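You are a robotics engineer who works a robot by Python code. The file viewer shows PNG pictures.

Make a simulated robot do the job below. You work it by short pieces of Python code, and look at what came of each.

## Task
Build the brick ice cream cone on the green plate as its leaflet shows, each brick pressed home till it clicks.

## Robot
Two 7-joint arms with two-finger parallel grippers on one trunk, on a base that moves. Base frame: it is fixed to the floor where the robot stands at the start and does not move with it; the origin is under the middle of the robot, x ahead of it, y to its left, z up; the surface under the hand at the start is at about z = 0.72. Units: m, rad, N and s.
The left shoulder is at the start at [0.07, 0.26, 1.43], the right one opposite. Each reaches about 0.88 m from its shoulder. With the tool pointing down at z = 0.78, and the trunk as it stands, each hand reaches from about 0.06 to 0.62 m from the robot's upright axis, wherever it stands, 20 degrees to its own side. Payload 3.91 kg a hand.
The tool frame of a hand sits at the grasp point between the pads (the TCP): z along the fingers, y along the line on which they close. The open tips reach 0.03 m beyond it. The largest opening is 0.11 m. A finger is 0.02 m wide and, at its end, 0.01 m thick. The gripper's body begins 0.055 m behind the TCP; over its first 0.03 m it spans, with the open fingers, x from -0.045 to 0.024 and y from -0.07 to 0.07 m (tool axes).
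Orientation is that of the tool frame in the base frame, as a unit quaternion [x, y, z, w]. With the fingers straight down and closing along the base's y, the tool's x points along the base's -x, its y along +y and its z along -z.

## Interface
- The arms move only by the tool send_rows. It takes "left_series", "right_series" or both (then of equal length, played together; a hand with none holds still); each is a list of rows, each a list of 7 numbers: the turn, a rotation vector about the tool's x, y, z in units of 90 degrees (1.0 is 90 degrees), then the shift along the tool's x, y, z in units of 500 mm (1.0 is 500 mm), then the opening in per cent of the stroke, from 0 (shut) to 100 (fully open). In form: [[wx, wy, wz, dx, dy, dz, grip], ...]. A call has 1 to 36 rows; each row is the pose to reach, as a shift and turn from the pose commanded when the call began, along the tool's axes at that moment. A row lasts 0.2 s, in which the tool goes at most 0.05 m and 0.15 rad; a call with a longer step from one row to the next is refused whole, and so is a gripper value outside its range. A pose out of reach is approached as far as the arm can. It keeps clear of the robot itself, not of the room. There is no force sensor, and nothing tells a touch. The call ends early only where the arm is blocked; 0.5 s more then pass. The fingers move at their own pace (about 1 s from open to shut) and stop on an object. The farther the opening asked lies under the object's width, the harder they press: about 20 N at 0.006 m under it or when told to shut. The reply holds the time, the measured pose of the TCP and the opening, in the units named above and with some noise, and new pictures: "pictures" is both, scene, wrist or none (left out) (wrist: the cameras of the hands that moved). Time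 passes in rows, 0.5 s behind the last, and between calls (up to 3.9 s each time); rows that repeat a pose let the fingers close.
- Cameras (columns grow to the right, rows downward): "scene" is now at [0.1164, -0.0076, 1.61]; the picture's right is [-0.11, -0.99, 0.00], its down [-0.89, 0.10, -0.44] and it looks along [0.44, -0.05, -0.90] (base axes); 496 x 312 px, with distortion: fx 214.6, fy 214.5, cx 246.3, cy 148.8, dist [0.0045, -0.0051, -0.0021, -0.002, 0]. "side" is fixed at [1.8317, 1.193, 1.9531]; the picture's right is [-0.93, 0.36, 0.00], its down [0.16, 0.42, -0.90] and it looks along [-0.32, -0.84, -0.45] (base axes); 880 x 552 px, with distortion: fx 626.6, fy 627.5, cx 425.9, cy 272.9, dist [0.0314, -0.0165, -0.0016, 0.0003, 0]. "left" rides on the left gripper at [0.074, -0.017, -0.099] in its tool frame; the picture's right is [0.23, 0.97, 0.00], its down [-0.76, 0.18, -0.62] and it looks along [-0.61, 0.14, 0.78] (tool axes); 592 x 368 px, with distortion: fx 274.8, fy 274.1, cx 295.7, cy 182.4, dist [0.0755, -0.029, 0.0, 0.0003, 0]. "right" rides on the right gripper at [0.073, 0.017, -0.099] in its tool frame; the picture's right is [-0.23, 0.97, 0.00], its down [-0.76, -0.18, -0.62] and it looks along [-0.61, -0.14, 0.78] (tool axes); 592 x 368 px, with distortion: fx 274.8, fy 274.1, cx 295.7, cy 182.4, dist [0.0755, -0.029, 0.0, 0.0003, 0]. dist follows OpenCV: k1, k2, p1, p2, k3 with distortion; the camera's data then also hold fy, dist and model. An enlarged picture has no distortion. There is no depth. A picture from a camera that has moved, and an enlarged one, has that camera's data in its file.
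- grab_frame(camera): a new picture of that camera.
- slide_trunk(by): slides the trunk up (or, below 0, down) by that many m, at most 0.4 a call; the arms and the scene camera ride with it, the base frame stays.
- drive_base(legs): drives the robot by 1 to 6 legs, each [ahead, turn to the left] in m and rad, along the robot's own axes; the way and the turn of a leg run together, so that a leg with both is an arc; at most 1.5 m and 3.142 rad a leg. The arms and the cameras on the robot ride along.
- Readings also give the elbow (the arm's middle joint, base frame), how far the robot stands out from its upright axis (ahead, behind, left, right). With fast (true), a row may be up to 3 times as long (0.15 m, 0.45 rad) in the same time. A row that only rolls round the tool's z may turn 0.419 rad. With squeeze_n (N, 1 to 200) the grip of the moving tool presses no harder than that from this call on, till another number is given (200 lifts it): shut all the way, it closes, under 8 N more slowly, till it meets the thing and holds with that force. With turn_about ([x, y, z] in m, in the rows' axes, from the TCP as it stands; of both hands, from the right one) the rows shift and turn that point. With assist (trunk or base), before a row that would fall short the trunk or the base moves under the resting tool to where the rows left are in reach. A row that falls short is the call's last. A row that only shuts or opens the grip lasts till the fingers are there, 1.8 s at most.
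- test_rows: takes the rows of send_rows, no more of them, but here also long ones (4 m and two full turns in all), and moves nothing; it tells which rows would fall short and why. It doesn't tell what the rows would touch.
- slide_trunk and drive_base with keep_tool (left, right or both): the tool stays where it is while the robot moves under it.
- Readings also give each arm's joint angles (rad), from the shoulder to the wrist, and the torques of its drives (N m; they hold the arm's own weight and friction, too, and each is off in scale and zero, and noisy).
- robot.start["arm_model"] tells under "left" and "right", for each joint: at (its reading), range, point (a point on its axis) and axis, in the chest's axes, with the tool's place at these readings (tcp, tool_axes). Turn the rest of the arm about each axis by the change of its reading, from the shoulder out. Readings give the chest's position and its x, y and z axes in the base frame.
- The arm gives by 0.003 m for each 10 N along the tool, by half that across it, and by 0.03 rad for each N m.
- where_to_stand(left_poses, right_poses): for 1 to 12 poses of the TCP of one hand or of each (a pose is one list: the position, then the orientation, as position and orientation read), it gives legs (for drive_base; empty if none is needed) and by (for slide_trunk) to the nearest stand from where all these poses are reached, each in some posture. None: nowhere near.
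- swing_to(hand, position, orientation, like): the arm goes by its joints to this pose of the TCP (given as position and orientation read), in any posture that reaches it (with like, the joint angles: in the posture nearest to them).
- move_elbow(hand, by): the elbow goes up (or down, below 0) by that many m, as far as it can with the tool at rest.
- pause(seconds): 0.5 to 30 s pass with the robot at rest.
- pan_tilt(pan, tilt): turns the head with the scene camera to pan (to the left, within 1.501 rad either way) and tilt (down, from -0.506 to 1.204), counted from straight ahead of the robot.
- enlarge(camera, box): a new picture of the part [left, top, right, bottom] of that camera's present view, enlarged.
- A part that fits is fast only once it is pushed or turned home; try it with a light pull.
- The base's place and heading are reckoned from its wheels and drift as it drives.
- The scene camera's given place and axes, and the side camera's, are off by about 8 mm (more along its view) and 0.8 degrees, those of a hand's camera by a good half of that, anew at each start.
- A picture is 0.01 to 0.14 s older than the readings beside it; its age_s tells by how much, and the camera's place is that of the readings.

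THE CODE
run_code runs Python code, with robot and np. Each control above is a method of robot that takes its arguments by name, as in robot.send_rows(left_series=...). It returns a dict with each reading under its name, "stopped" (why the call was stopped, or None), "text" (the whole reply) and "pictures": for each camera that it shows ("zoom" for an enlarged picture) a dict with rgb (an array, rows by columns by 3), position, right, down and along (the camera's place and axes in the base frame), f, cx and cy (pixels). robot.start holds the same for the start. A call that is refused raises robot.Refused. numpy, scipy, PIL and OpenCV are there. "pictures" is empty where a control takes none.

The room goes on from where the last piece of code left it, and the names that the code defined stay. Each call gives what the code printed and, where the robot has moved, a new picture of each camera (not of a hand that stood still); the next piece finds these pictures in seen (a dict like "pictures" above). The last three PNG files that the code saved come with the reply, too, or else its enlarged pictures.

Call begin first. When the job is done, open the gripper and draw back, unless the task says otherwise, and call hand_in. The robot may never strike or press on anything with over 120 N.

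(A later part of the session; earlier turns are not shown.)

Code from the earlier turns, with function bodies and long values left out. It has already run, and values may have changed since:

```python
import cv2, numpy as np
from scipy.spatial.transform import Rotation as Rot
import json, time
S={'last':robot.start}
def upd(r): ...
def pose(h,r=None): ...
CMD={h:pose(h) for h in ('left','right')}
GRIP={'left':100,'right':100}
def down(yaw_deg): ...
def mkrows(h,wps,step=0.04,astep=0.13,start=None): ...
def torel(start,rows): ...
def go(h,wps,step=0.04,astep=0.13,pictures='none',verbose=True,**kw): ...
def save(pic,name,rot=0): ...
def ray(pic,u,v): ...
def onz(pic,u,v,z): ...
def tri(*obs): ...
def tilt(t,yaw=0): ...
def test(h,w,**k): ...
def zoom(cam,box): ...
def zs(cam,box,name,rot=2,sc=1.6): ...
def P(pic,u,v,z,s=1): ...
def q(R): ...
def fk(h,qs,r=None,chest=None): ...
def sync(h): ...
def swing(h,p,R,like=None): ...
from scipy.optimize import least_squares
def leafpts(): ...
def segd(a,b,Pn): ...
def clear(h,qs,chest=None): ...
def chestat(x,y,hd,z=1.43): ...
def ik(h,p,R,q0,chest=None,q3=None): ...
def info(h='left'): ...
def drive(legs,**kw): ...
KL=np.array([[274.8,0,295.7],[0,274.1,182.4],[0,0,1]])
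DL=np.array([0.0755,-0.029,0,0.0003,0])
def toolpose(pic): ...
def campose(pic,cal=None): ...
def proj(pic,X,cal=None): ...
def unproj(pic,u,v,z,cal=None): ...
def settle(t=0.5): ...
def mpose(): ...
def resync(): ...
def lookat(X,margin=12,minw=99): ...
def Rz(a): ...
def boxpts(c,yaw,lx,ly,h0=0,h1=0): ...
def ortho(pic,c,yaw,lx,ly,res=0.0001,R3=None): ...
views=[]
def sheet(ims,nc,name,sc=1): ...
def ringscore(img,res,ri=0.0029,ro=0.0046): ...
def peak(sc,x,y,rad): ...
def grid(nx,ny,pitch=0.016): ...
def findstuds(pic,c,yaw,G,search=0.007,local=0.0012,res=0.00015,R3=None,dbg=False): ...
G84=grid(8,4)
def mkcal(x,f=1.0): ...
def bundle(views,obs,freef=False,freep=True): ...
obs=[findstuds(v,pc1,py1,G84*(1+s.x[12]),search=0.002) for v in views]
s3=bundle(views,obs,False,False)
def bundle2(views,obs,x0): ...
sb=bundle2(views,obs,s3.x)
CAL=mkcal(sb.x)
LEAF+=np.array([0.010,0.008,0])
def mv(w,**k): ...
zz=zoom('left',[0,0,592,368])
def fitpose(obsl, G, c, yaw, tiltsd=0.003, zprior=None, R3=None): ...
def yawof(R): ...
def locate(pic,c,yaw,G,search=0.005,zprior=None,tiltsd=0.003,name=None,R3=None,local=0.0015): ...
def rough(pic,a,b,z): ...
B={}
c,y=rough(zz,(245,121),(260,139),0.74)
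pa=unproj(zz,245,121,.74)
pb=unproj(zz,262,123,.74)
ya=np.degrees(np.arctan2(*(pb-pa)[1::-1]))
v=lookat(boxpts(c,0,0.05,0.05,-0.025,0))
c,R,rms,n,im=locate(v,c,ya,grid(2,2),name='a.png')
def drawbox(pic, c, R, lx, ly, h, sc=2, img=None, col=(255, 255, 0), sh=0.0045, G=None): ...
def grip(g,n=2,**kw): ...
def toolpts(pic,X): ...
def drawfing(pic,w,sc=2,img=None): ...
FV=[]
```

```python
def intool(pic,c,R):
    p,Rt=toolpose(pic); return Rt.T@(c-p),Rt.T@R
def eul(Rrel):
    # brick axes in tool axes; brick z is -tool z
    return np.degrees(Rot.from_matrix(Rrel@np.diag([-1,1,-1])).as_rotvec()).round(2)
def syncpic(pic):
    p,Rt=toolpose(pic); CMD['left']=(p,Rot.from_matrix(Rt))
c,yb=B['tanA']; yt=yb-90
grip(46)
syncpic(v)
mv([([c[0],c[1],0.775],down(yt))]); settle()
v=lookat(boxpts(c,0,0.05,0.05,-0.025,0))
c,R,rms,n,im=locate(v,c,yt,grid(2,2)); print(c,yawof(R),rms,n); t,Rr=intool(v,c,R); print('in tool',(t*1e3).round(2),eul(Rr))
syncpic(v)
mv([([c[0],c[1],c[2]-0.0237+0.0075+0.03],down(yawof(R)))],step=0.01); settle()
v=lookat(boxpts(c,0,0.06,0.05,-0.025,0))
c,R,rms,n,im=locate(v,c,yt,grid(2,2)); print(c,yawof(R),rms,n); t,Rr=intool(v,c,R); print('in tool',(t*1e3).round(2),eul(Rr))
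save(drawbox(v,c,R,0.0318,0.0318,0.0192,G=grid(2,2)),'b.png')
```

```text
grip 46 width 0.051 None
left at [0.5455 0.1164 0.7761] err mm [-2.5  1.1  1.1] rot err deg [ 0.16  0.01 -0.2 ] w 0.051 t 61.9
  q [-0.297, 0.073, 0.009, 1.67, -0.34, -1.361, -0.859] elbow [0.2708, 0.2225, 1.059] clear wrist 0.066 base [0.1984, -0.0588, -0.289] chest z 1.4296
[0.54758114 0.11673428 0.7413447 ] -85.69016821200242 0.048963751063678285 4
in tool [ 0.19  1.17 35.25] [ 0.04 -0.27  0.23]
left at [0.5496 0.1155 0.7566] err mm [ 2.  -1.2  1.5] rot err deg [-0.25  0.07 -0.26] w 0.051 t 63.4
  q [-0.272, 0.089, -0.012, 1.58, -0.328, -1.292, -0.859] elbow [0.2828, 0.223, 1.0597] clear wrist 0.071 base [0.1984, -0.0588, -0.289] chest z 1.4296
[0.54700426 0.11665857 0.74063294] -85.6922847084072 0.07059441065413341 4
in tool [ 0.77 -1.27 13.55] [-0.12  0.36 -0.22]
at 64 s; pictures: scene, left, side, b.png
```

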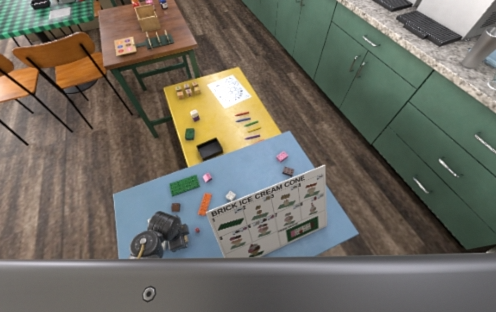

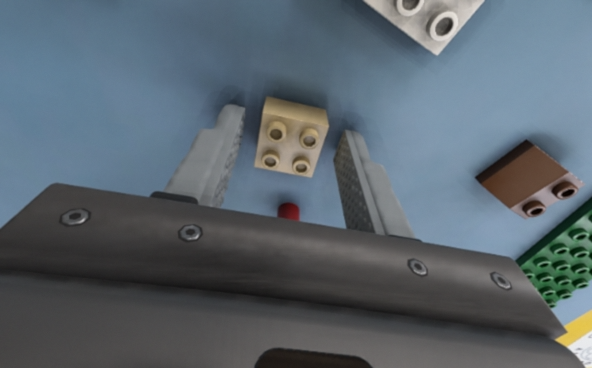

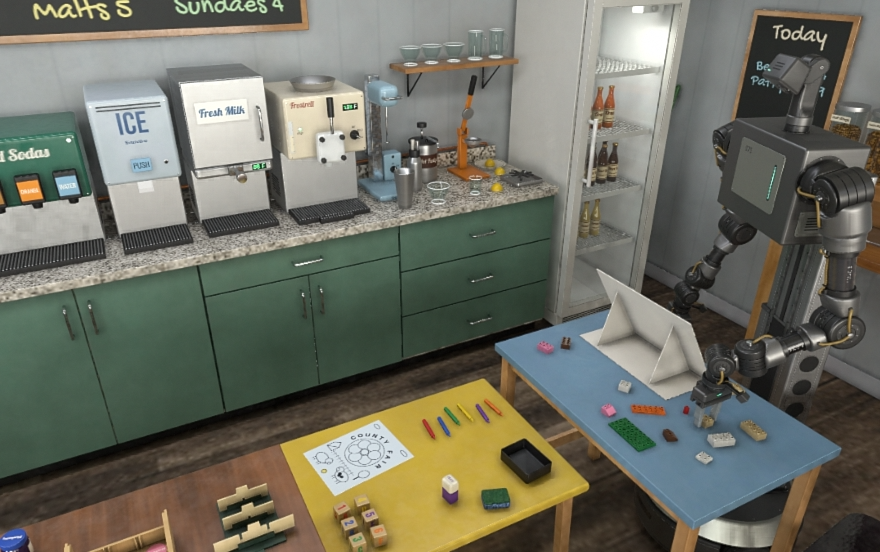

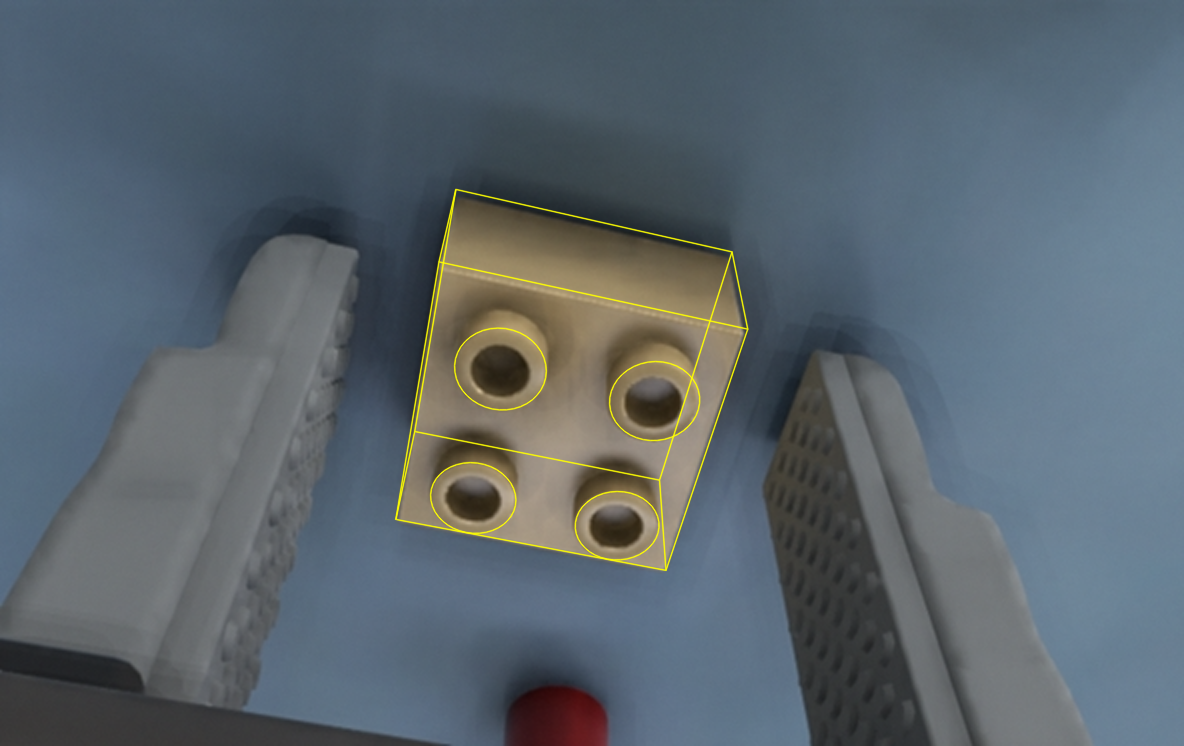

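```python
def rel(dt=(0,0,0),drot=(0,0,0),step=0.01,hold=0,verbose=True,**kw):
    # shift in tool axes (m), turn (deg) about tool axes
    p,R=CMD['left']; t=(p+R.apply(dt),R*Rot.from_rotvec(np.radians(drot)))
    S['stopped']=False
    return go('left',[t]+[t]*hold,step=step,verbose=verbose,**kw)
def up(d,step=0.02,**kw):
    p,R=CMD['left']; return mv([(p+[0,0,d],R)],step=step,**kw)
FLIP=np.diag([-1.,1,-1])
def held(G,t0,Rr0=None,lx=0.0318,h=0.0192,name='b.png',search=0.003,tiltsd=0.01,ly=0.0318):
    p,R_=mpose(); Rr0=FLIP if Rr0 is None else Rr0
    c=p+R_.apply(t0); R=R_.as_matrix()@Rr0
    v=lookat(boxpts([0,0,0],0,lx+0.008,ly+0.008,-h-0.005,0)@R.T+c,margin=4)
    c,R,rms,n,im=locate(v,c,0,G,search=search,R3=R,tiltsd=tiltsd)
    t,Rr=intool(v,c,R); print('held',(t*1e3).round(2),eul(Rr),'rms',round(rms,3),n)
    if name: save(drawbox(v,c,R,lx,ly,h,G=G),name)
    return t,Rr,v
rel((0,-0.001,0))
grip(29);grip(0)
t,Rr,v=held(grid(2,2),t)
up(0.05); settle()
for i in range(3): t,Rr,v=held(grid(2,2),t)
print(S['last']['left_width'])
```

```text
left at [0.5487 0.1167 0.7563] err mm [2.1 0.  1.2] rot err deg [-0.25  0.07 -0.26] w 0.051 t 64.5
grip 29 width 0.0319 None
grip 0 width 0.0308 None
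held [ 1.47 -0.13 12.88] [ 0.91 -1.47  0.15] rms 0.155 4
left at [0.5473 0.1157 0.8063] err mm [ 0.7 -1.   1.2] rot err deg [-0.25  0.07 -0.26] w 0.0308 t 67.1
  q [-0.311, 0.009, 0.105, 1.775, -0.424, -1.456, -0.89] elbow [0.2609, 0.2, 1.0608] clear wrist 0.066 base [0.1984, -0.0588, -0.289] chest z 1.4296
held [ 1.67 -0.14 12.99] [ 0.76 -3.9   0.56] rms 0.112 4
held [ 1.53 -0.11 13.16] [ 0.83 -3.82  0.53] rms 0.11 4
held [ 1.53 -0.11 13.14] [ 0.79 -3.71  0.54] rms 0.107 4
0.0308
at 68 s; pictures: scene, left, side, b.png
```

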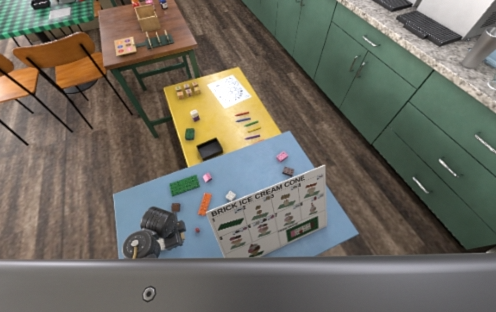

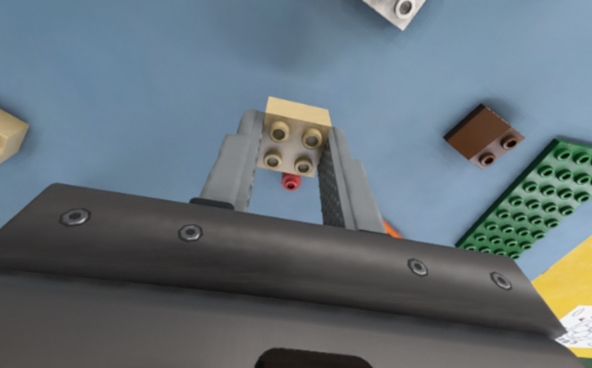

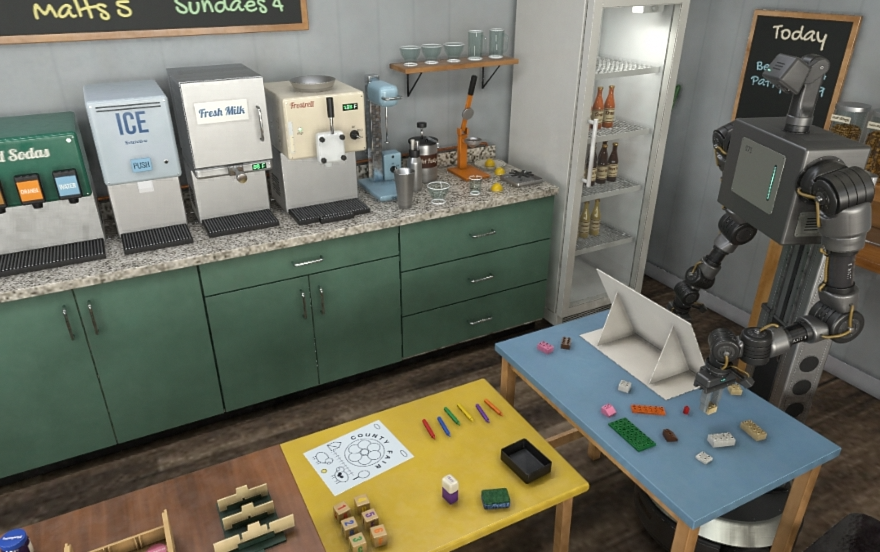

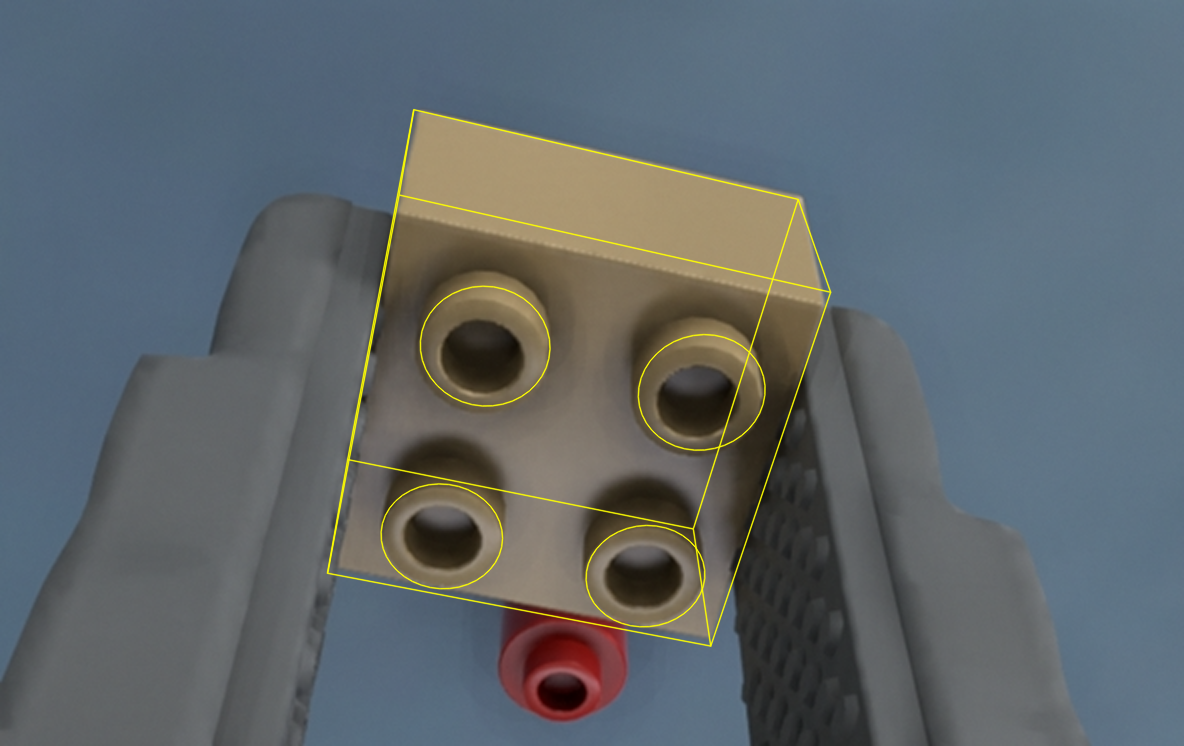

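```python
SH=0.0045
def seg(a,b,n=None,trim=0.0015):
    a,b=np.array(a,float),np.array(b,float); L=np.linalg.norm(b-a); n=n or max(4,int(L/0.0012)); d=(b-a)/L
    return a+np.linspace(trim,L-trim,n)[:,None]*d,np.tile(d,(n,1))
def model(nx,ny,h,cam,G=None,box=True,rh=0.00295,slope=0,bottom=True):
    # origin: centre of the footprint in the stud-top plane. cam: camera place in the object's axes
    G=grid(nx,ny) if G is None else G; P_=[];T=[];K=[]
    a=np.linspace(0,2*np.pi,20,endpoint=False)
    for g in G:
        P_.append(g+np.c_[rh*np.cos(a),rh*np.sin(a),0*a-0.0002]);T.append(np.c_[-np.sin(a),np.cos(a),0*a]);K.append(np.ones(20))
    if box:
        lx,ly=nx*0.008-0.0001,ny*0.008-0.0001
        C=[np.array(x) for x in [(-lx,-ly),(lx,-ly),(lx,ly),(-lx,ly)]]; N=[(0,-1),(1,0),(0,1),(-1,0)]
        vis=[np.dot(cam[:2]-C[i],N[i])>0 for i in range(4)]
        for i in range(4):
            A,B_=C[i],C[(i+1)%4]; es=[]
            thick=np.dot(cam[:2]-A,N[i])
            if not vis[i] or thick>0.02: es.append(seg([*A,-SH],[*B_,-SH]))
            if vis[i] and bottom and thick>0.008: es.append(seg([*A,-SH-h],[*B_,-SH-h]))
            if vis[i]!=vis[i-1] and h>0.01: es.append(seg([*A,-SH],[*A,-SH-h],6))
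            for p_,t_ in es: P_.append(p_);T.append(t_);K.append(np.zeros(len(p_)))
    return np.vstack(P_),np.vstack(T),np.concatenate(K)
def fingermask(pic,w,extra=None):
    m=np.zeros(pic['rgb'].shape[:2],np.uint8)
    hulls=[np.array([[x,s*y,z] for x in (-.0105,.0105) for y,z in ((w/2+0.0002,.0305),(w/2+.011,.0305),(w/2+.018,0.0),(w/2+.018,-.055),(w/2+0.0002,-.055))]) for s in (-1,1)]
    hulls.append(np.array([[x,y,z] for x in (-.02,.025) for y in (-.07,.07) for z in (-.055,-.07)]))
    Xs=[toolpts(pic,H) for H in hulls]+(extra or [])
    for X in Xs:
        uv=np.clip(proj(pic,X),-2e4,2e4); cv2.fillConvexPoly(m,cv2.convexHull(np.int32(uv)),1)
    return cv2.dilate(m,np.ones((5,5),np.uint8))
def edgefit(pic,c,R,mfun,tiltsd=0.005,Rprior=None,mask=None,wins=(0.0012,0.0007,0.0004,0.0003),zprior=None,dbg=None,yawsd=1):
    img=cv2.GaussianBlur(pic['rgb'].astype(np.float32),(0,0),0.9); img=np.sqrt(img+4)*12; H,W=img.shape[:2]
    cc,_=campose(pic); Rp=R if Rprior is None else Rprior
    for wn in wins:
        Pm,T,K=mfun(R.T@(cc-c)); X=Pm@R.T+c; uv=proj(pic,X); t=proj(pic,X+1e-4*T@R.T)-uv; t/=np.linalg.norm(t,axis=1)[:,None]
        nr=np.c_[-t[:,1],t[:,0]]; mmpp=np.linalg.norm(X-cc,axis=1)/pic['f']; wp=max(2.,wn/np.median(mmpp))
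        ok=(uv[:,0]>wp+3)&(uv[:,0]<W-wp-3)&(uv[:,1]>wp+3)&(uv[:,1]<H-wp-3)
        if mask is not None: ok&=mask[np.clip(uv[:,1].astype(int),0,H-1),np.clip(uv[:,0].astype(int),0,W-1)]==0
        ss=np.arange(-wp-1,wp+1.01,0.25)
        prof=0
        for o in (-1.5,0,1.5):
            Q=(uv+o*t*(K[:,None]==0))[:,None,:]+ss[None,:,None]*nr[:,None,:]
            prof=prof+cv2.remap(img,Q[...,0].astype(np.float32),Q[...,1].astype(np.float32),cv2.INTER_CUBIC)/3
        d=prof[:,4:]-prof[:,:-4]; s2=ss[2:-2]
        g=np.where(K[:,None]==1,np.clip(d.mean(2),0,None),np.linalg.norm(d,axis=2)/1.732)
        j=g.argmax(1); gm=g.max(1); ok&=(j>0)&(j<len(s2)-1)&(gm>1.2); off=s2[j]
        wt=np.clip(gm/5,0.2,1)
        tgt=uv+off[:,None]*nr
        def f(x):
            R2=R@Rot.from_rotvec(x[3:6]).as_matrix()
            e=(((proj(pic,Pm[ok]@R2.T+c+x[:3])-tgt[ok])*nr[ok]).sum(1)*mmpp[ok]-x[6]*K[ok])*wt[ok]/0.0001
            rv=Rot.from_matrix(Rp.T@R2).as_rotvec()
            ex=[rv[0]/tiltsd,rv[1]/tiltsd,rv[2]/yawsd,x[6]/0.0003]
            if zprior: ex.append((c[2]+x[2]-zprior[0])/zprior[1])
            return np.r_[e/np.sqrt(np.sqrt(1+e*e)),np.array(ex)*2]
        s=least_squares(f,np.zeros(7),x_scale=[1e-3]*3+[1e-2]*3+[1e-4])
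        c=c+s.x[:3];R=R@Rot.from_rotvec(s.x[3:6]).as_matrix()
    S['fit']=dict(n=int(ok.sum()),N=len(ok),mad=round(float(np.median(np.abs(s.fun)))*0.1,3),dr=round(s.x[6]*1e3,2))
    if dbg is not None:
        for p_ in tgt[ok]: cv2.circle(dbg,tuple(np.int32(((p_+.5)*2-.5)*16)),24,(255,0,0),-1,cv2.LINE_AA,4)
    return c,R
def big(pic): return cv2.resize(pic['rgb'],None,fx=2,fy=2,interpolation=cv2.INTER_CUBIC)
p,Rt=toolpose(v); im=big(v)
c,R=edgefit(v,p+Rt@np.array([0.0008,0,0.0138]),Rt@FLIP,lambda cam:model(2,2,0.0192,cam),mask=fingermask(v,0.0308),dbg=im,tiltsd=0.02)
t,Rr=intool(v,c,R); print((t*1e3).round(2),eul(Rr),S['fit'])
save(drawbox(v,c,R,0.0318,0.0318,0.0192,img=im,G=grid(2,2)),'b.png')
```

```text
[-0.33  0.07 15.12] [-0.22  0.34 -0.23] {'n': 170, 'N': 222, 'mad': 0.04, 'dr': np.float64(-0.03)}
at 68 s; pictures: b.png
```

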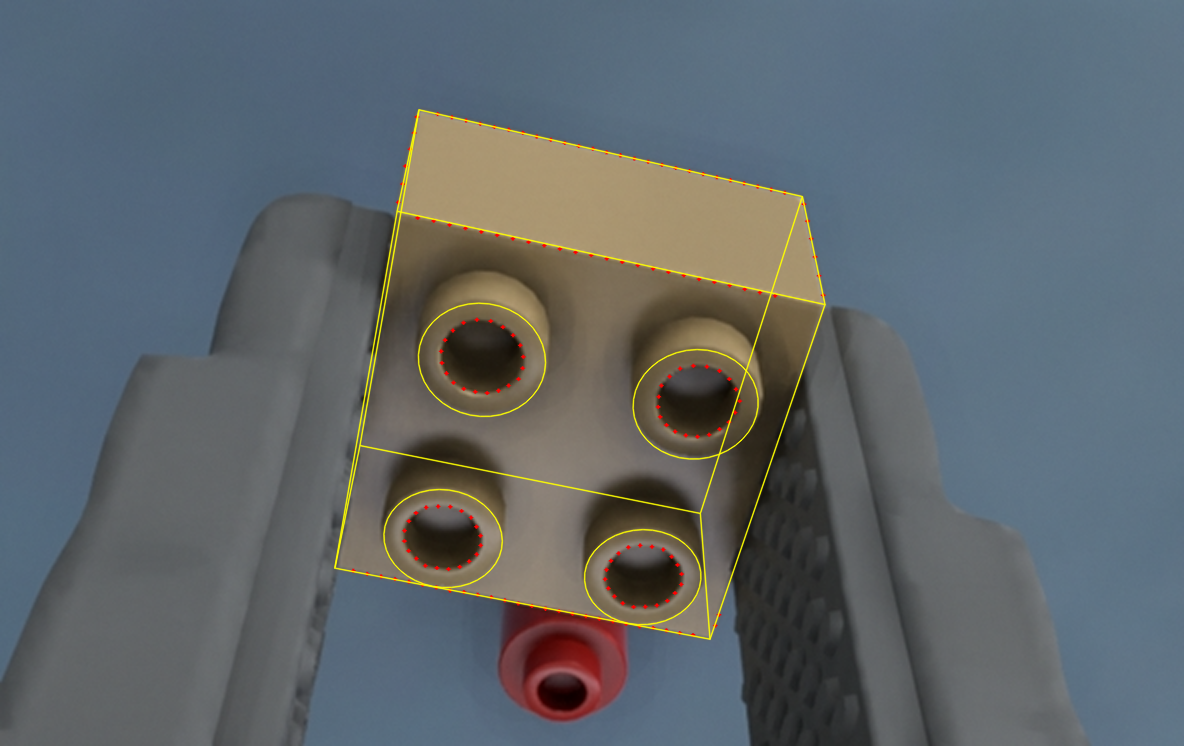

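```python
HB,HP=0.0192,0.0064
H={}  # the held part
def corners(c,R,nx,ny,h,pad=0.0): return boxpts([0,0,0],0,nx*0.016+pad,ny*0.016+pad,-SH-h,0)@R.T+c
def held(name=None,tiltsd=0.01,wins=(0.0012,0.0007,0.0004,0.0003)):
    p,R_=mpose(); c=p+R_.apply(H['t']); R=R_.as_matrix()@H['R']; nx,ny,h=H['dim']
    v=lookat(corners(c,R,nx,ny,h,0.006),margin=4)
    im=big(v) if name else None
    c,R=edgefit(v,c,R,H.get('mf') or (lambda cam:model(nx,ny,h,cam)),mask=fingermask(v,S['last']['left_width']),dbg=im,tiltsd=tiltsd,Rprior=toolpose(v)[1]@FLIP,wins=wins)
    H['t'],H['R']=intool(v,c,R); print('held',(H['t']*1e3).round(2),eul(H['R']),S['fit'])
    if name: save(drawbox(v,c,R,nx*.016-.0002,ny*.016-.0002,h,img=im),name)
    return v
H.update(t=t,R=Rr,dim=(2,2,HB))
def heldhull(pic):
    if not H.get('dim'): return []
    p,Rt=toolpose(pic); return [corners(p+Rt@H['t'],Rt@H['R'],*H['dim'],0.001)]
# plate frame: x along tool x' (towards -y of the base), origin in the plate's stud-top plane
PL={'c':np.array([0.7785,0.0788,0.7280]),'R':Rz(-85.5)}
BUILT=[]  # (x offset, y offset, stud-top height over the plate's, nx, ny, h)
def builthulls():
    return [corners(PL['c']+PL['R']@np.array(b[:3]),PL['R'],*b[3:6],0.002) for b in BUILT]
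def fitplate(name=None,coarse=True,search=0.005):
    v=lookat(corners(PL['c'],PL['R'],8,4,HP,0.004),margin=4)
    c,R=PL['c'],PL['R']
    if coarse:
        mk=fingermask(v,S['last']['left_width'],heldhull(v)+builthulls()); v2=dict(v); v2['rgb']=v['rgb']*(mk==0)[...,None]
        c,R,rms,n,_=locate(v2,c,yawof(R),G84,search=search,zprior=(c[2],0.002))
    old=dict(PL); PL.update(c=c,R=R)
    mk=fingermask(v,S['last']['left_width'],heldhull(v)+builthulls())
    im=big(v) if name else None
    c,R=edgefit(v,c,R,lambda cam:model(8,4,HP,cam,bottom=False),mask=mk,dbg=im,tiltsd=0.004,Rprior=Rz(yawof(R)))
    PL.update(c=c,R=R); print('plate',c.round(4),round(yawof(R),2),'tilt',np.degrees(R[:2,2]).round(2),S['fit'])
    if name: save(drawbox(v,c,R,.1278,.0638,HP,img=im),name)
    return v
def goal(off,gap,c=None,R=None,flip=False):
    # tool pose that puts the held part's stud-top centre at off (plate axes), raised by gap
    c=PL['c'] if c is None else c; R=PL['R'] if R is None else R
    Rb=R@Rz(180) if flip else R
    Rt=Rb@H['R'].T; return c+R@(np.array(off)+[0,0,gap])-Rt@H['t'],Rot.from_matrix(Rt)
def report(pic,off,flip=False,c=None,R=None):
    c=PL['c'] if c is None else c; R=PL['R'] if R is None else R
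    p,Rt=toolpose(pic); Rb=Rt@H['R']; bot=np.array([0,0,-SH-H['dim'][2]])
    e=R.T@(p+Rt@H['t']+Rb@bot-c)-(np.array(off)+bot); er=np.degrees(Rot.from_matrix(R.T@Rb@(Rz(180) if flip else np.eye(3))).as_rotvec())
    print('  part vs seat mm',(e*1e3).round(2),'deg',er.round(2)); return e,er
off=(0,0,HB)
p,R=goal(off,0.025)
mv([([0.60,0.14,0.83],down(-85)),([p[0],p[1],0.83],R),(p,R)]); settle()
v=fitplate('a.png'); report(v,off)
```

```text
left at [0.7815 0.0794 0.7871] err mm [ 3.   0.2 -0.2] rot err deg [-0.4   0.35 -0.22] w 0.0308 t 69.8
  q [0.356, 0.096, 0.038, 0.956, -0.346, -1.306, -0.948] elbow [0.5025, 0.1603, 1.0877] clear fore 0.117 base [0.1984, -0.0588, -0.289] chest z 1.4286
plate [0.7776 0.0783 0.7271] -85.49 tilt [0.34 0.06] {'n': 419, 'N': 905, 'mad': 0.094, 'dr': np.float64(0.16)}
  part vs seat mm [ 1.39  2.29 25.32] deg [ 0.05 -0.19 -0.18]
at 70 s; pictures: scene, left, side, a.png
```

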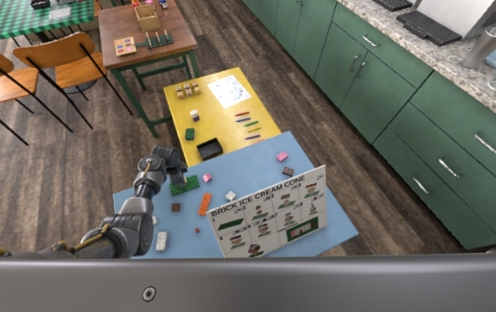

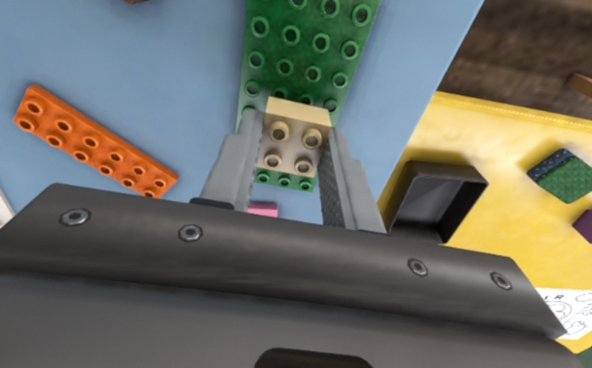

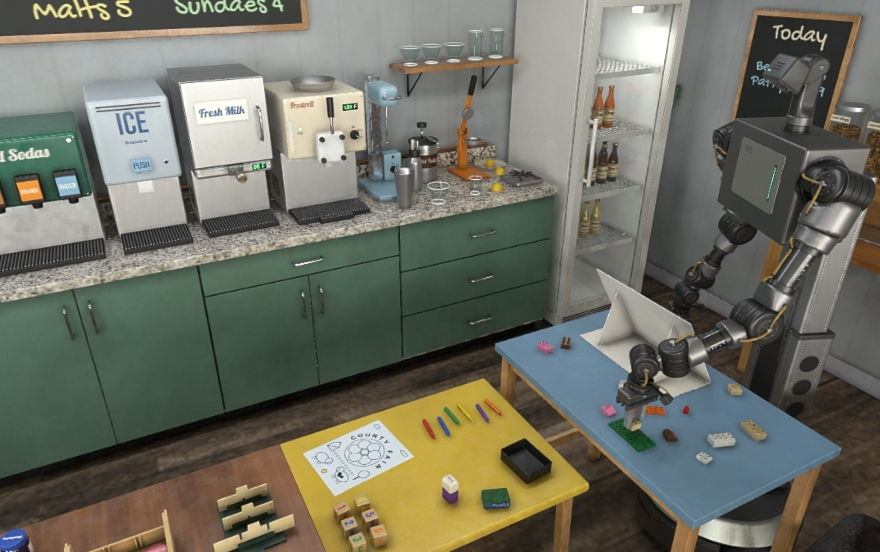

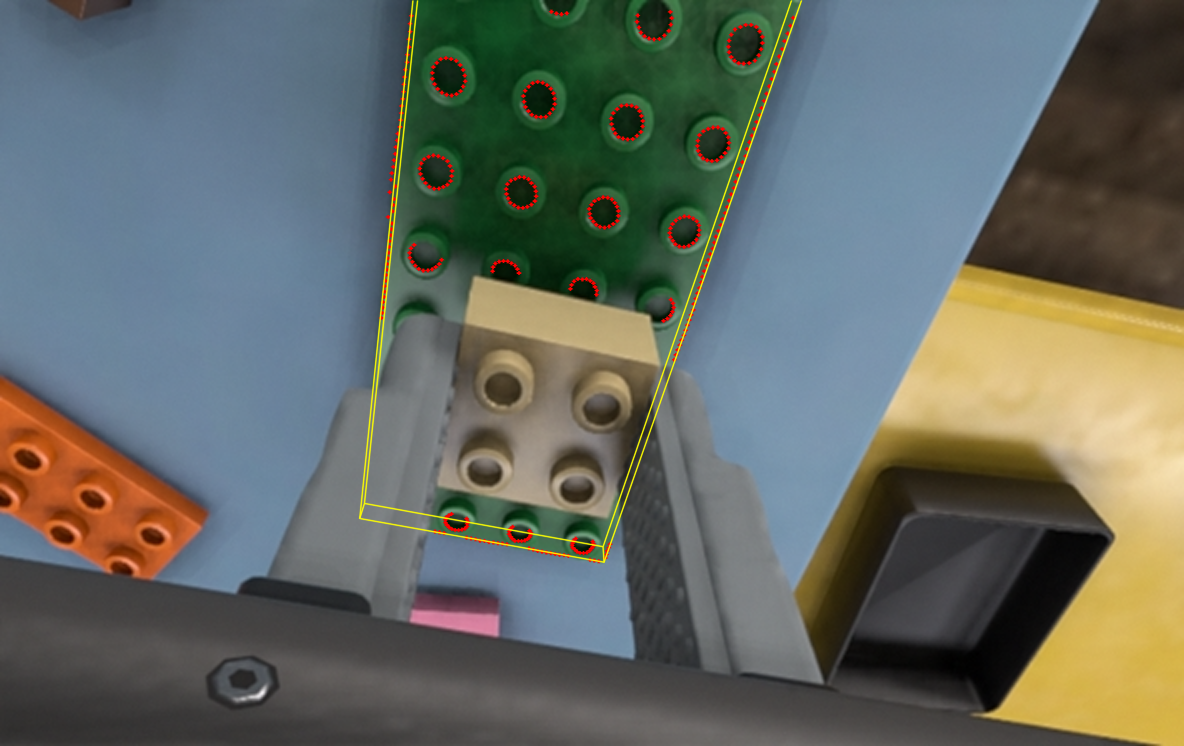

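```python
def hires(X,mag=4.0,margin=5):
    # mosaic of enlarged tiles as one pinhole picture
    p,R=mpose(); c=p+R.apply(CAL['t']); Rc=R.as_matrix()@CAL['R']; Y=(np.asarray(X,float)-c)@Rc
    uv=cv2.projectPoints(Y.reshape(-1,1,3),np.zeros(3),np.zeros(3),KL,DL)[0].reshape(-1,2)
    lo=np.clip(uv.min(0)-margin,0,[592,368]);hi=np.clip(uv.max(0)+margin,0,[592,260])
    tw=np.array([592/mag,368/mag]); n=np.maximum(1,np.ceil((hi-lo-8)/(tw-8))).astype(int)
    ax=[np.linspace(lo[k],hi[k]-tw[k],n[k]) if n[k]>1 else np.array([(lo[k]+hi[k]-tw[k])/2]) for k in (0,1)]
    ax=[np.clip(ax[k],0,(592,368)[k]-tw[k]) for k in (0,1)]
    ts=[zoom('left',[x,y,x+tw[0],y+tw[1]]) for y in ax[1] for x in ax[0]]
    if len(ts)==1: return ts[0]
    f=ts[0]['f']; x0=min(-t['cx']/t['f'] for t in ts);y0=min(-t['cy']/t['f'] for t in ts)
    x1=max((t['rgb'].shape[1]-1-t['cx'])/t['f'] for t in ts);y1=max((t['rgb'].shape[0]-1-t['cy'])/t['f'] for t in ts)
    W,Hh=int((x1-x0)*f),int((y1-y0)*f); acc=np.zeros((Hh,W,3),np.float32);ws=np.zeros((Hh,W),np.float32)
    for t in ts:
        k=f/t['f']; M=np.array([[k,0,-x0*f-k*t['cx']],[0,k,-y0*f-k*t['cy']]]); h_,w_=t['rgb'].shape[:2]
        wt=np.minimum(np.minimum(np.arange(w_),np.arange(w_)[::-1])[None,:],np.minimum(np.arange(h_),np.arange(h_)[::-1])[:,None]).astype(np.float32)**2
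        w2=cv2.warpAffine(wt,M,(W,Hh)); acc+=cv2.warpAffine(t['rgb'].astype(np.float32),M,(W,Hh),flags=cv2.INTER_CUBIC,borderMode=cv2.BORDER_REPLICATE)*w2[...,None];ws+=w2
    o=dict(ts[0]); o.update(rgb=np.clip(acc/np.maximum(ws,1e-6)[...,None],0,255).astype(np.uint8),cx=-x0*f,cy=-y0*f); return o
def fitplate(name=None,coarse=True,search=0.005,mag=3.5):
    v=hires(corners(PL['c'],PL['R'],8,4,HP,0.004),mag)
    c,R=PL['c'],PL['R']
    if coarse:
        mk=fingermask(v,S['last']['left_width'],heldhull(v)+builthulls()); v2=dict(v); v2['rgb']=v['rgb']*(mk==0)[...,None]
        c,R,rms,n,_=locate(v2,c,yawof(R),G84,search=search,zprior=(c[2],0.002))
    PL.update(c=c,R=R)
    mk=fingermask(v,S['last']['left_width'],heldhull(v)+builthulls())
    im=big(v) if name else None
    c,R=edgefit(v,c,R,lambda cam:model(8,4,HP,cam,bottom=False),mask=mk,dbg=im,tiltsd=0.004,Rprior=Rz(yawof(R)))
    PL.update(c=c,R=R); print('plate',c.round(4),round(yawof(R),2),'tilt',np.degrees(R[:2,2]).round(2),S['fit'])
    if name: save(cv2.resize(drawbox(v,c,R,.1278,.0638,HP,img=im),None,fx=.7,fy=.7,interpolation=cv2.INTER_AREA),name)
    return v
t0=time.time()
syncpic(v); mv([goal(off,0.008)],step=0.01); settle(); v=fitplate(); report(v,off)
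syncpic(v); mv([goal(off,0.0065)],step=0.01); settle(); held(); v=fitplate('a.png'); report(v,off); print(time.time()-t0)
```

```text
left at [0.7765 0.0793 0.7701] err mm [-1.3  0.6  0.7] rot err deg [ 0.16 -0.3   0.34] w 0.0308 t 71.3
  q [0.368, 0.101, -0.002, 0.874, -0.311, -1.234, -0.946] elbow [0.5107, 0.1633, 1.0912] clear fore 0.115 base [0.1984, -0.0588, -0.289] chest z 1.43
plate [0.7782 0.0794 0.7278] -85.35 tilt [0.04 0.04] {'n': 494, 'N': 905, 'mad': 0.053, 'dr': np.float64(0.03)}
  part vs seat mm [-0.01 -1.29  7.35] deg [-0.12  0.13  0.09]
left at [0.7796 0.0804 0.7698] err mm [1.4 0.5 1.2] rot err deg [-0.11  0.07 -0.04] w 0.0308 t 72.2
  q [0.375, 0.103, 0.002, 0.859, -0.312, -1.225, -0.951] elbow [0.5156, 0.1604, 1.0889] clear fore 0.117 base [0.1984, -0.0588, -0.289] chest z 1.43
held [-0.09  0.04 14.81] [-0.03  0.2  -0.24] {'n': 170, 'N': 222, 'mad': 0.041, 'dr': np.float64(-0.02)}
plate [0.7783 0.0787 0.728 ] -85.56 tilt [-0.03  0.12] {'n': 499, 'N': 905, 'mad': 0.052, 'dr': np.float64(0.03)}
  part vs seat mm [-0.76 -0.02  6.57] deg [-0.34  0.01  0.11]
21.30545735359192
at 73 s; pictures: scene, left, side, a.png
```

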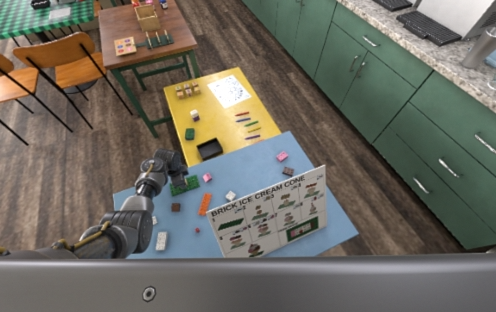

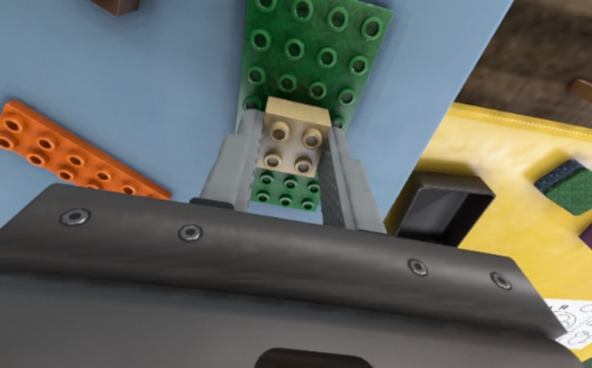

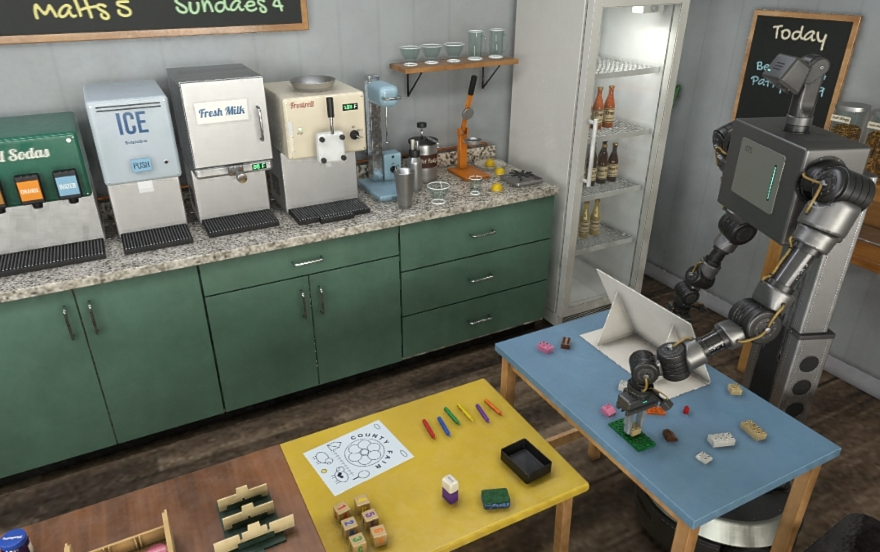

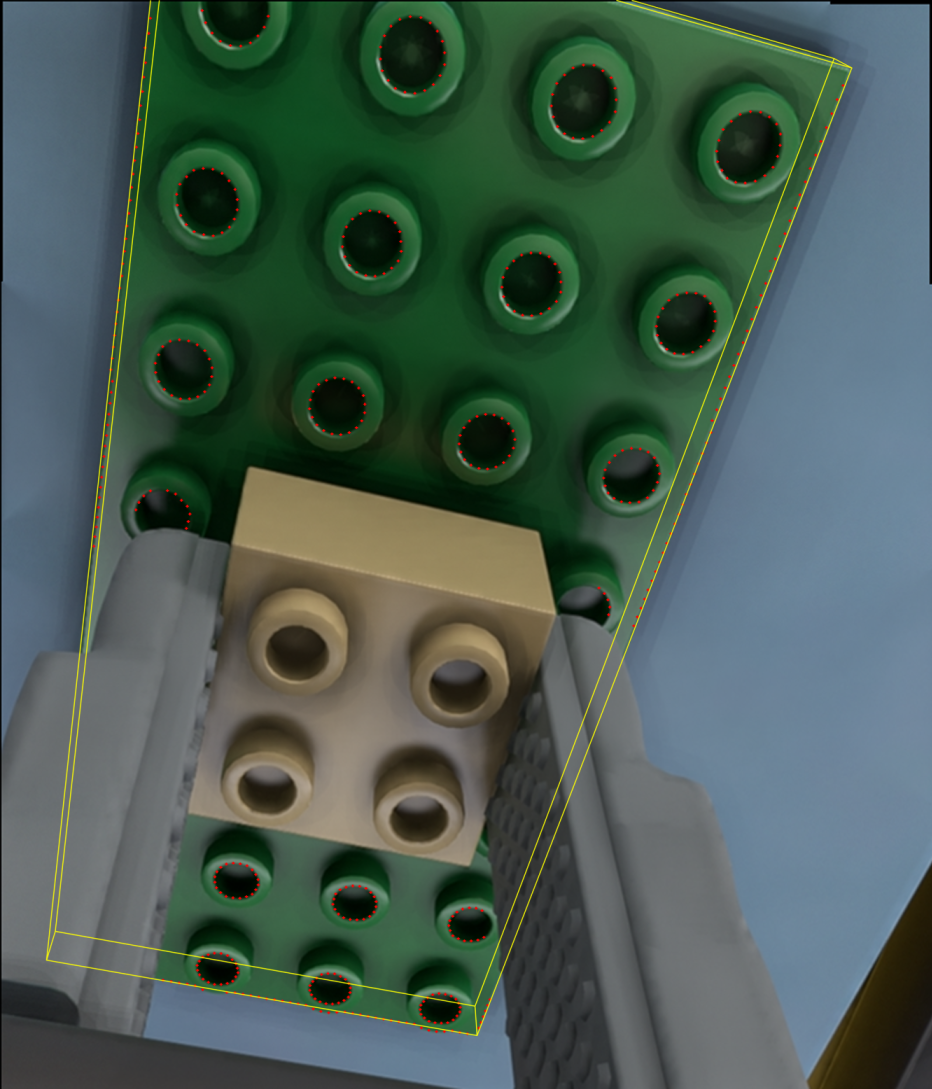

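```python
def jac(r=None):
    r=r or S['last']; qs=np.array(r['left_joint angles']); p0,R0,_=fk('left',qs,r); J=np.zeros((6,7))
    for i in range(7):
        d=qs.copy();d[i]+=1e-5;p,R,_=fk('left',d,r);J[:3,i]=(p-p0)/1e-5;J[3:,i]=(R*R0.inv()).as_rotvec()/1e-5
    return J
def tare(): S['tau0']=np.array(S['last']['left_joint torques'])
def force():
    dt=np.array(S['last']['left_joint torques'])-S['tau0']; J=jac()[:3]; w=1/np.array([1,1,1,.6,.2,.15,.1])
    F=np.linalg.lstsq((J.T*w[:,None]),dt*w,rcond=None)[0]; return F.round(1)
def wmove(d,step=0.002,hold=0,dR=None,**kw):
    p,R=CMD['left']; t=(p+np.array(d),R if dR is None else dR*R); S['stopped']=False
    return go('left',[t]+[t]*hold,step=step,verbose=False,**kw)
tare()
e,er=report(v,off); syncpic(v)
wmove(PL['R']@np.array([-e[0],-e[1],-0.001])); settle(); v=fitplate(coarse=False); e,er=report(v,off); print(force())
for k in range(3):
    wmove(PL['R']@np.array([-e[0]*0.5*(k==0),-e[1]*0.5*(k==0),-0.002])); settle(); v=fitplate(coarse=False); held(); e,er=report(v,off); print('F',force(),'lag',((mpose()[0]-CMD['left'][0])*1e3).round(1))
```

```text
part vs seat mm [-0.76 -0.02  6.57] deg [-0.34  0.01  0.11]
plate [0.7795 0.0777 0.7276] -85.44 tilt [0.09 0.08] {'n': 493, 'N': 905, 'mad': 0.049, 'dr': np.float64(0.03)}
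  part vs seat mm [ 0.2  -0.27  5.44] deg [-0.33 -0.02  0.11]
[-0.1  0.2 -0.1]
plate [0.7787 0.0788 0.7267] -85.51 tilt [0.03 0.06] {'n': 489, 'N': 905, 'mad': 0.041, 'dr': np.float64(0.04)}
held [-0.15  0.04 14.88] [-0.09  0.29 -0.24] {'n': 170, 'N': 222, 'mad': 0.04, 'dr': np.float64(-0.04)}
  part vs seat mm [-0.11 -1.21  4.16] deg [-0.24  0.1   0.11]
F [0.2 0.2 0.4] lag [-1.  -0.  -0.7]
plate [0.7794 0.0788 0.728 ] -85.47 tilt [0.13 0.14] {'n': 487, 'N': 905, 'mad': 0.046, 'dr': np.float64(0.04)}
held [-0.14  0.04 14.88] [-0.12  0.26 -0.26] {'n': 170, 'N': 222, 'mad': 0.041, 'dr': np.float64(-0.03)}
  part vs seat mm [-0.02 -1.08  3.59] deg [-0.12  0.08  0.18]
F [ 0.5  0.1 -2.8] lag [-0.1 -0.1  2.1]
plate [0.78   0.0777 0.7268] -85.48 tilt [0.03 0.21] {'n': 487, 'N': 905, 'mad': 0.043, 'dr': np.float64(0.04)}
held [-0.14  0.04 14.88] [-0.05  0.28 -0.23] {'n': 170, 'N': 222, 'mad': 0.039, 'dr': np.float64(-0.03)}
  part vs seat mm [-0.02 -1.11  3.52] deg [-0.01  0.09  0.14]
F [ 1.1 -0.3 -6.5] lag [ 0.3 -1.1  2.8]
at 77 s; pictures: scene, side, 268_zoom.png, 269_zoom.png, 272_zoom.png
```

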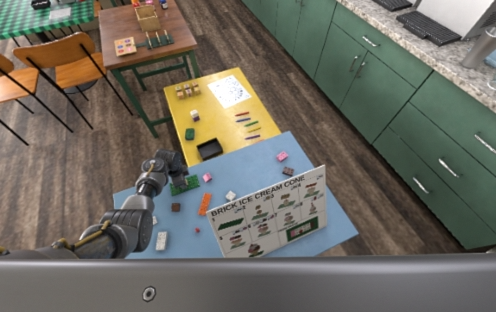

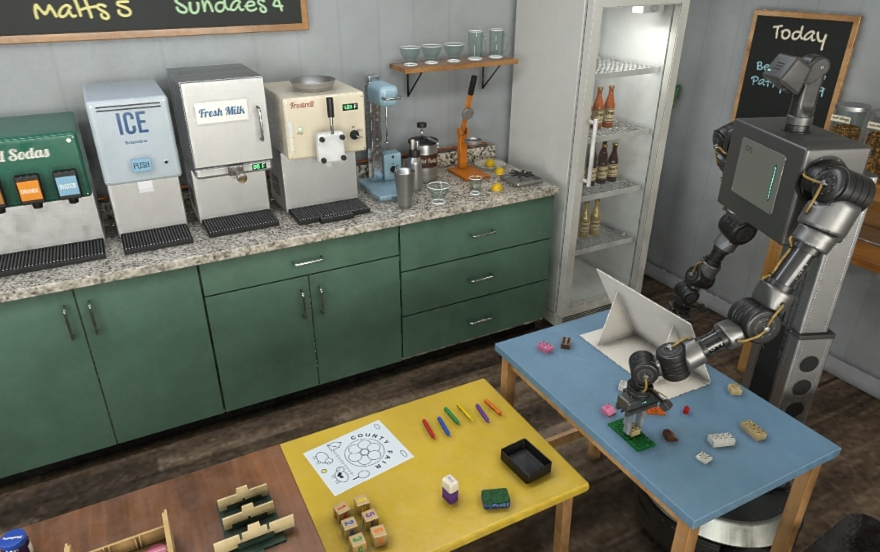

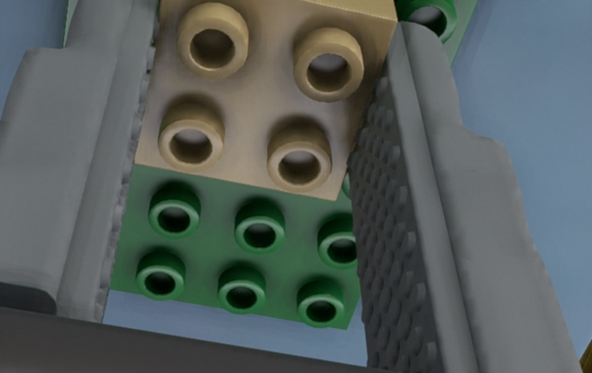

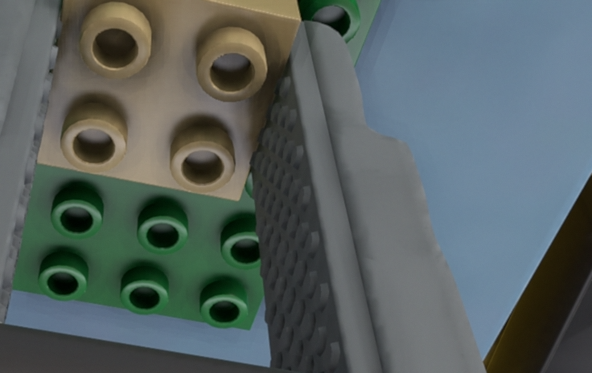

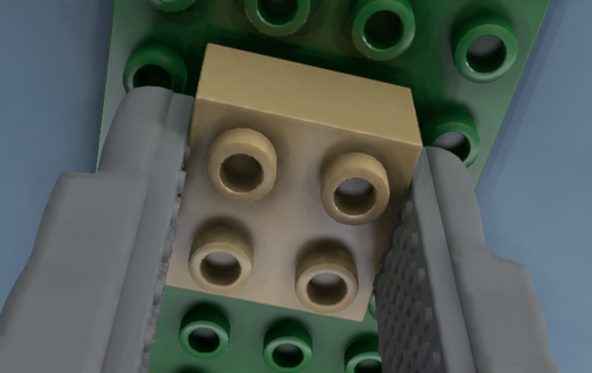

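```python
def meas(h=True,name=None):
    settle(); v=fitplate(coarse=False,name=name)
    if h: held()
    e,er=report(v,off); print('  F',force(),'lag',((toolpose(v)[0]-CMD['left'][0])*1e3).round(1)); return v,e,er
wmove([0,0,0.003]); v,e,er=meas(False)
wmove(PL['R']@np.array([-e[0],-e[1],0])); v,e,er=meas(False)
```

```text
plate [0.7796 0.0786 0.728 ] -85.51 tilt [0.05 0.06] {'n': 482, 'N': 905, 'mad': 0.049, 'dr': np.float64(0.04)}
  part vs seat mm [ 0.5  -2.45  3.63] deg [-0.27  0.1   0.14]
  F [ 0.5  0.1 -1.4] lag [-1.1 -0.9  1.1]
plate [0.7795 0.0793 0.7268] -85.56 tilt [0.01 0.13] {'n': 492, 'N': 905, 'mad': 0.057, 'dr': np.float64(0.03)}
  part vs seat mm [-0.3   0.44  3.65] deg [-0.28  0.07  0.14]
  F [-0.4 -0.2  0.4] lag [-0.9  0.2 -0.1]
at 79 s; pictures: scene, side, 290_zoom.png, 291_zoom.png, 292_zoom.png
```

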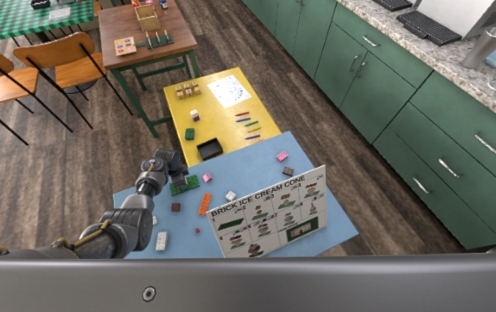

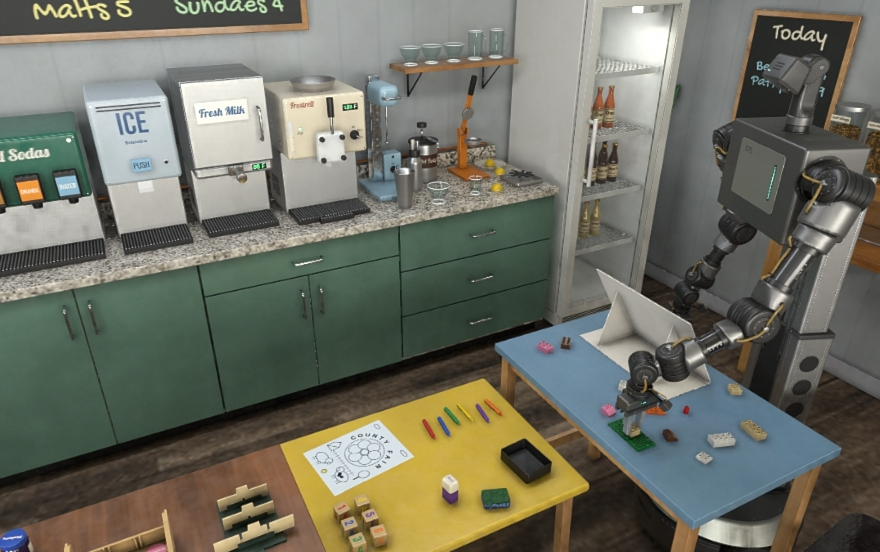

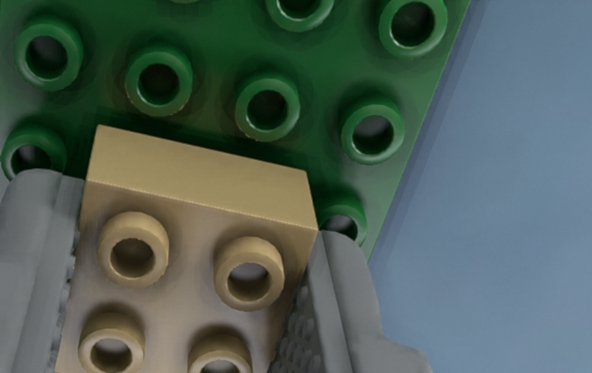

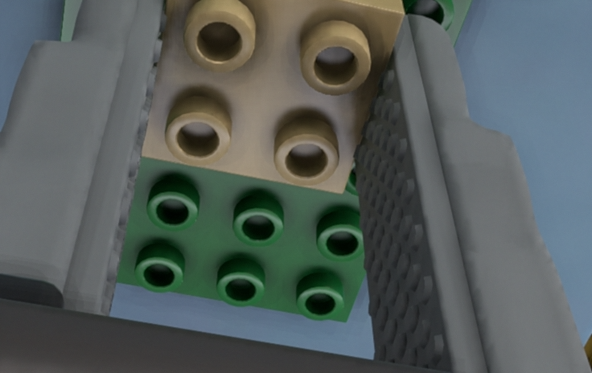

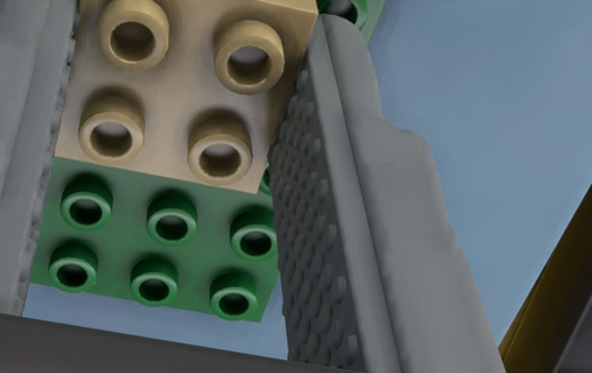

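```python
for k in range(3):
    wmove([0,0,-0.002]); v,e,er=meas(k==2)
```

```text
plate [0.7796 0.0792 0.7267] -85.56 tilt [0.02 0.12] {'n': 491, 'N': 905, 'mad': 0.046, 'dr': np.float64(0.04)}
  part vs seat mm [-0.28  0.42  3.54] deg [-0.19 -0.01  0.14]
  F [ 1.3 -0.1 -4.6] lag [-0.9  0.1  1.7]
plate [0.7801 0.0776 0.7275] -85.59 tilt [-0.03  0.14] {'n': 493, 'N': 905, 'mad': 0.048, 'dr': np.float64(0.03)}
  part vs seat mm [-0.27  0.45  3.5 ] deg [-0.06 -0.14  0.12]
  F [ 1.9 -0.9 -9.2] lag [-0.4 -1.4  4.5]
plate [0.7801 0.0776 0.7276] -85.59 tilt [-0.01  0.15] {'n': 490, 'N': 905, 'mad': 0.048, 'dr': np.float64(0.04)}
held [-0.15  0.03 14.88] [-0.12  0.25 -0.28] {'n': 170, 'N': 222, 'mad': 0.04, 'dr': np.float64(-0.03)}
  part vs seat mm [-0.24  0.5   3.45] deg [ 0.11 -0.24  0.14]
  F [  3.2  -1.4 -14.2] lag [-0.4 -1.4  6.5]
at 82 s; pictures: scene, side, 319_zoom.png, 320_zoom.png, 323_zoom.png
```

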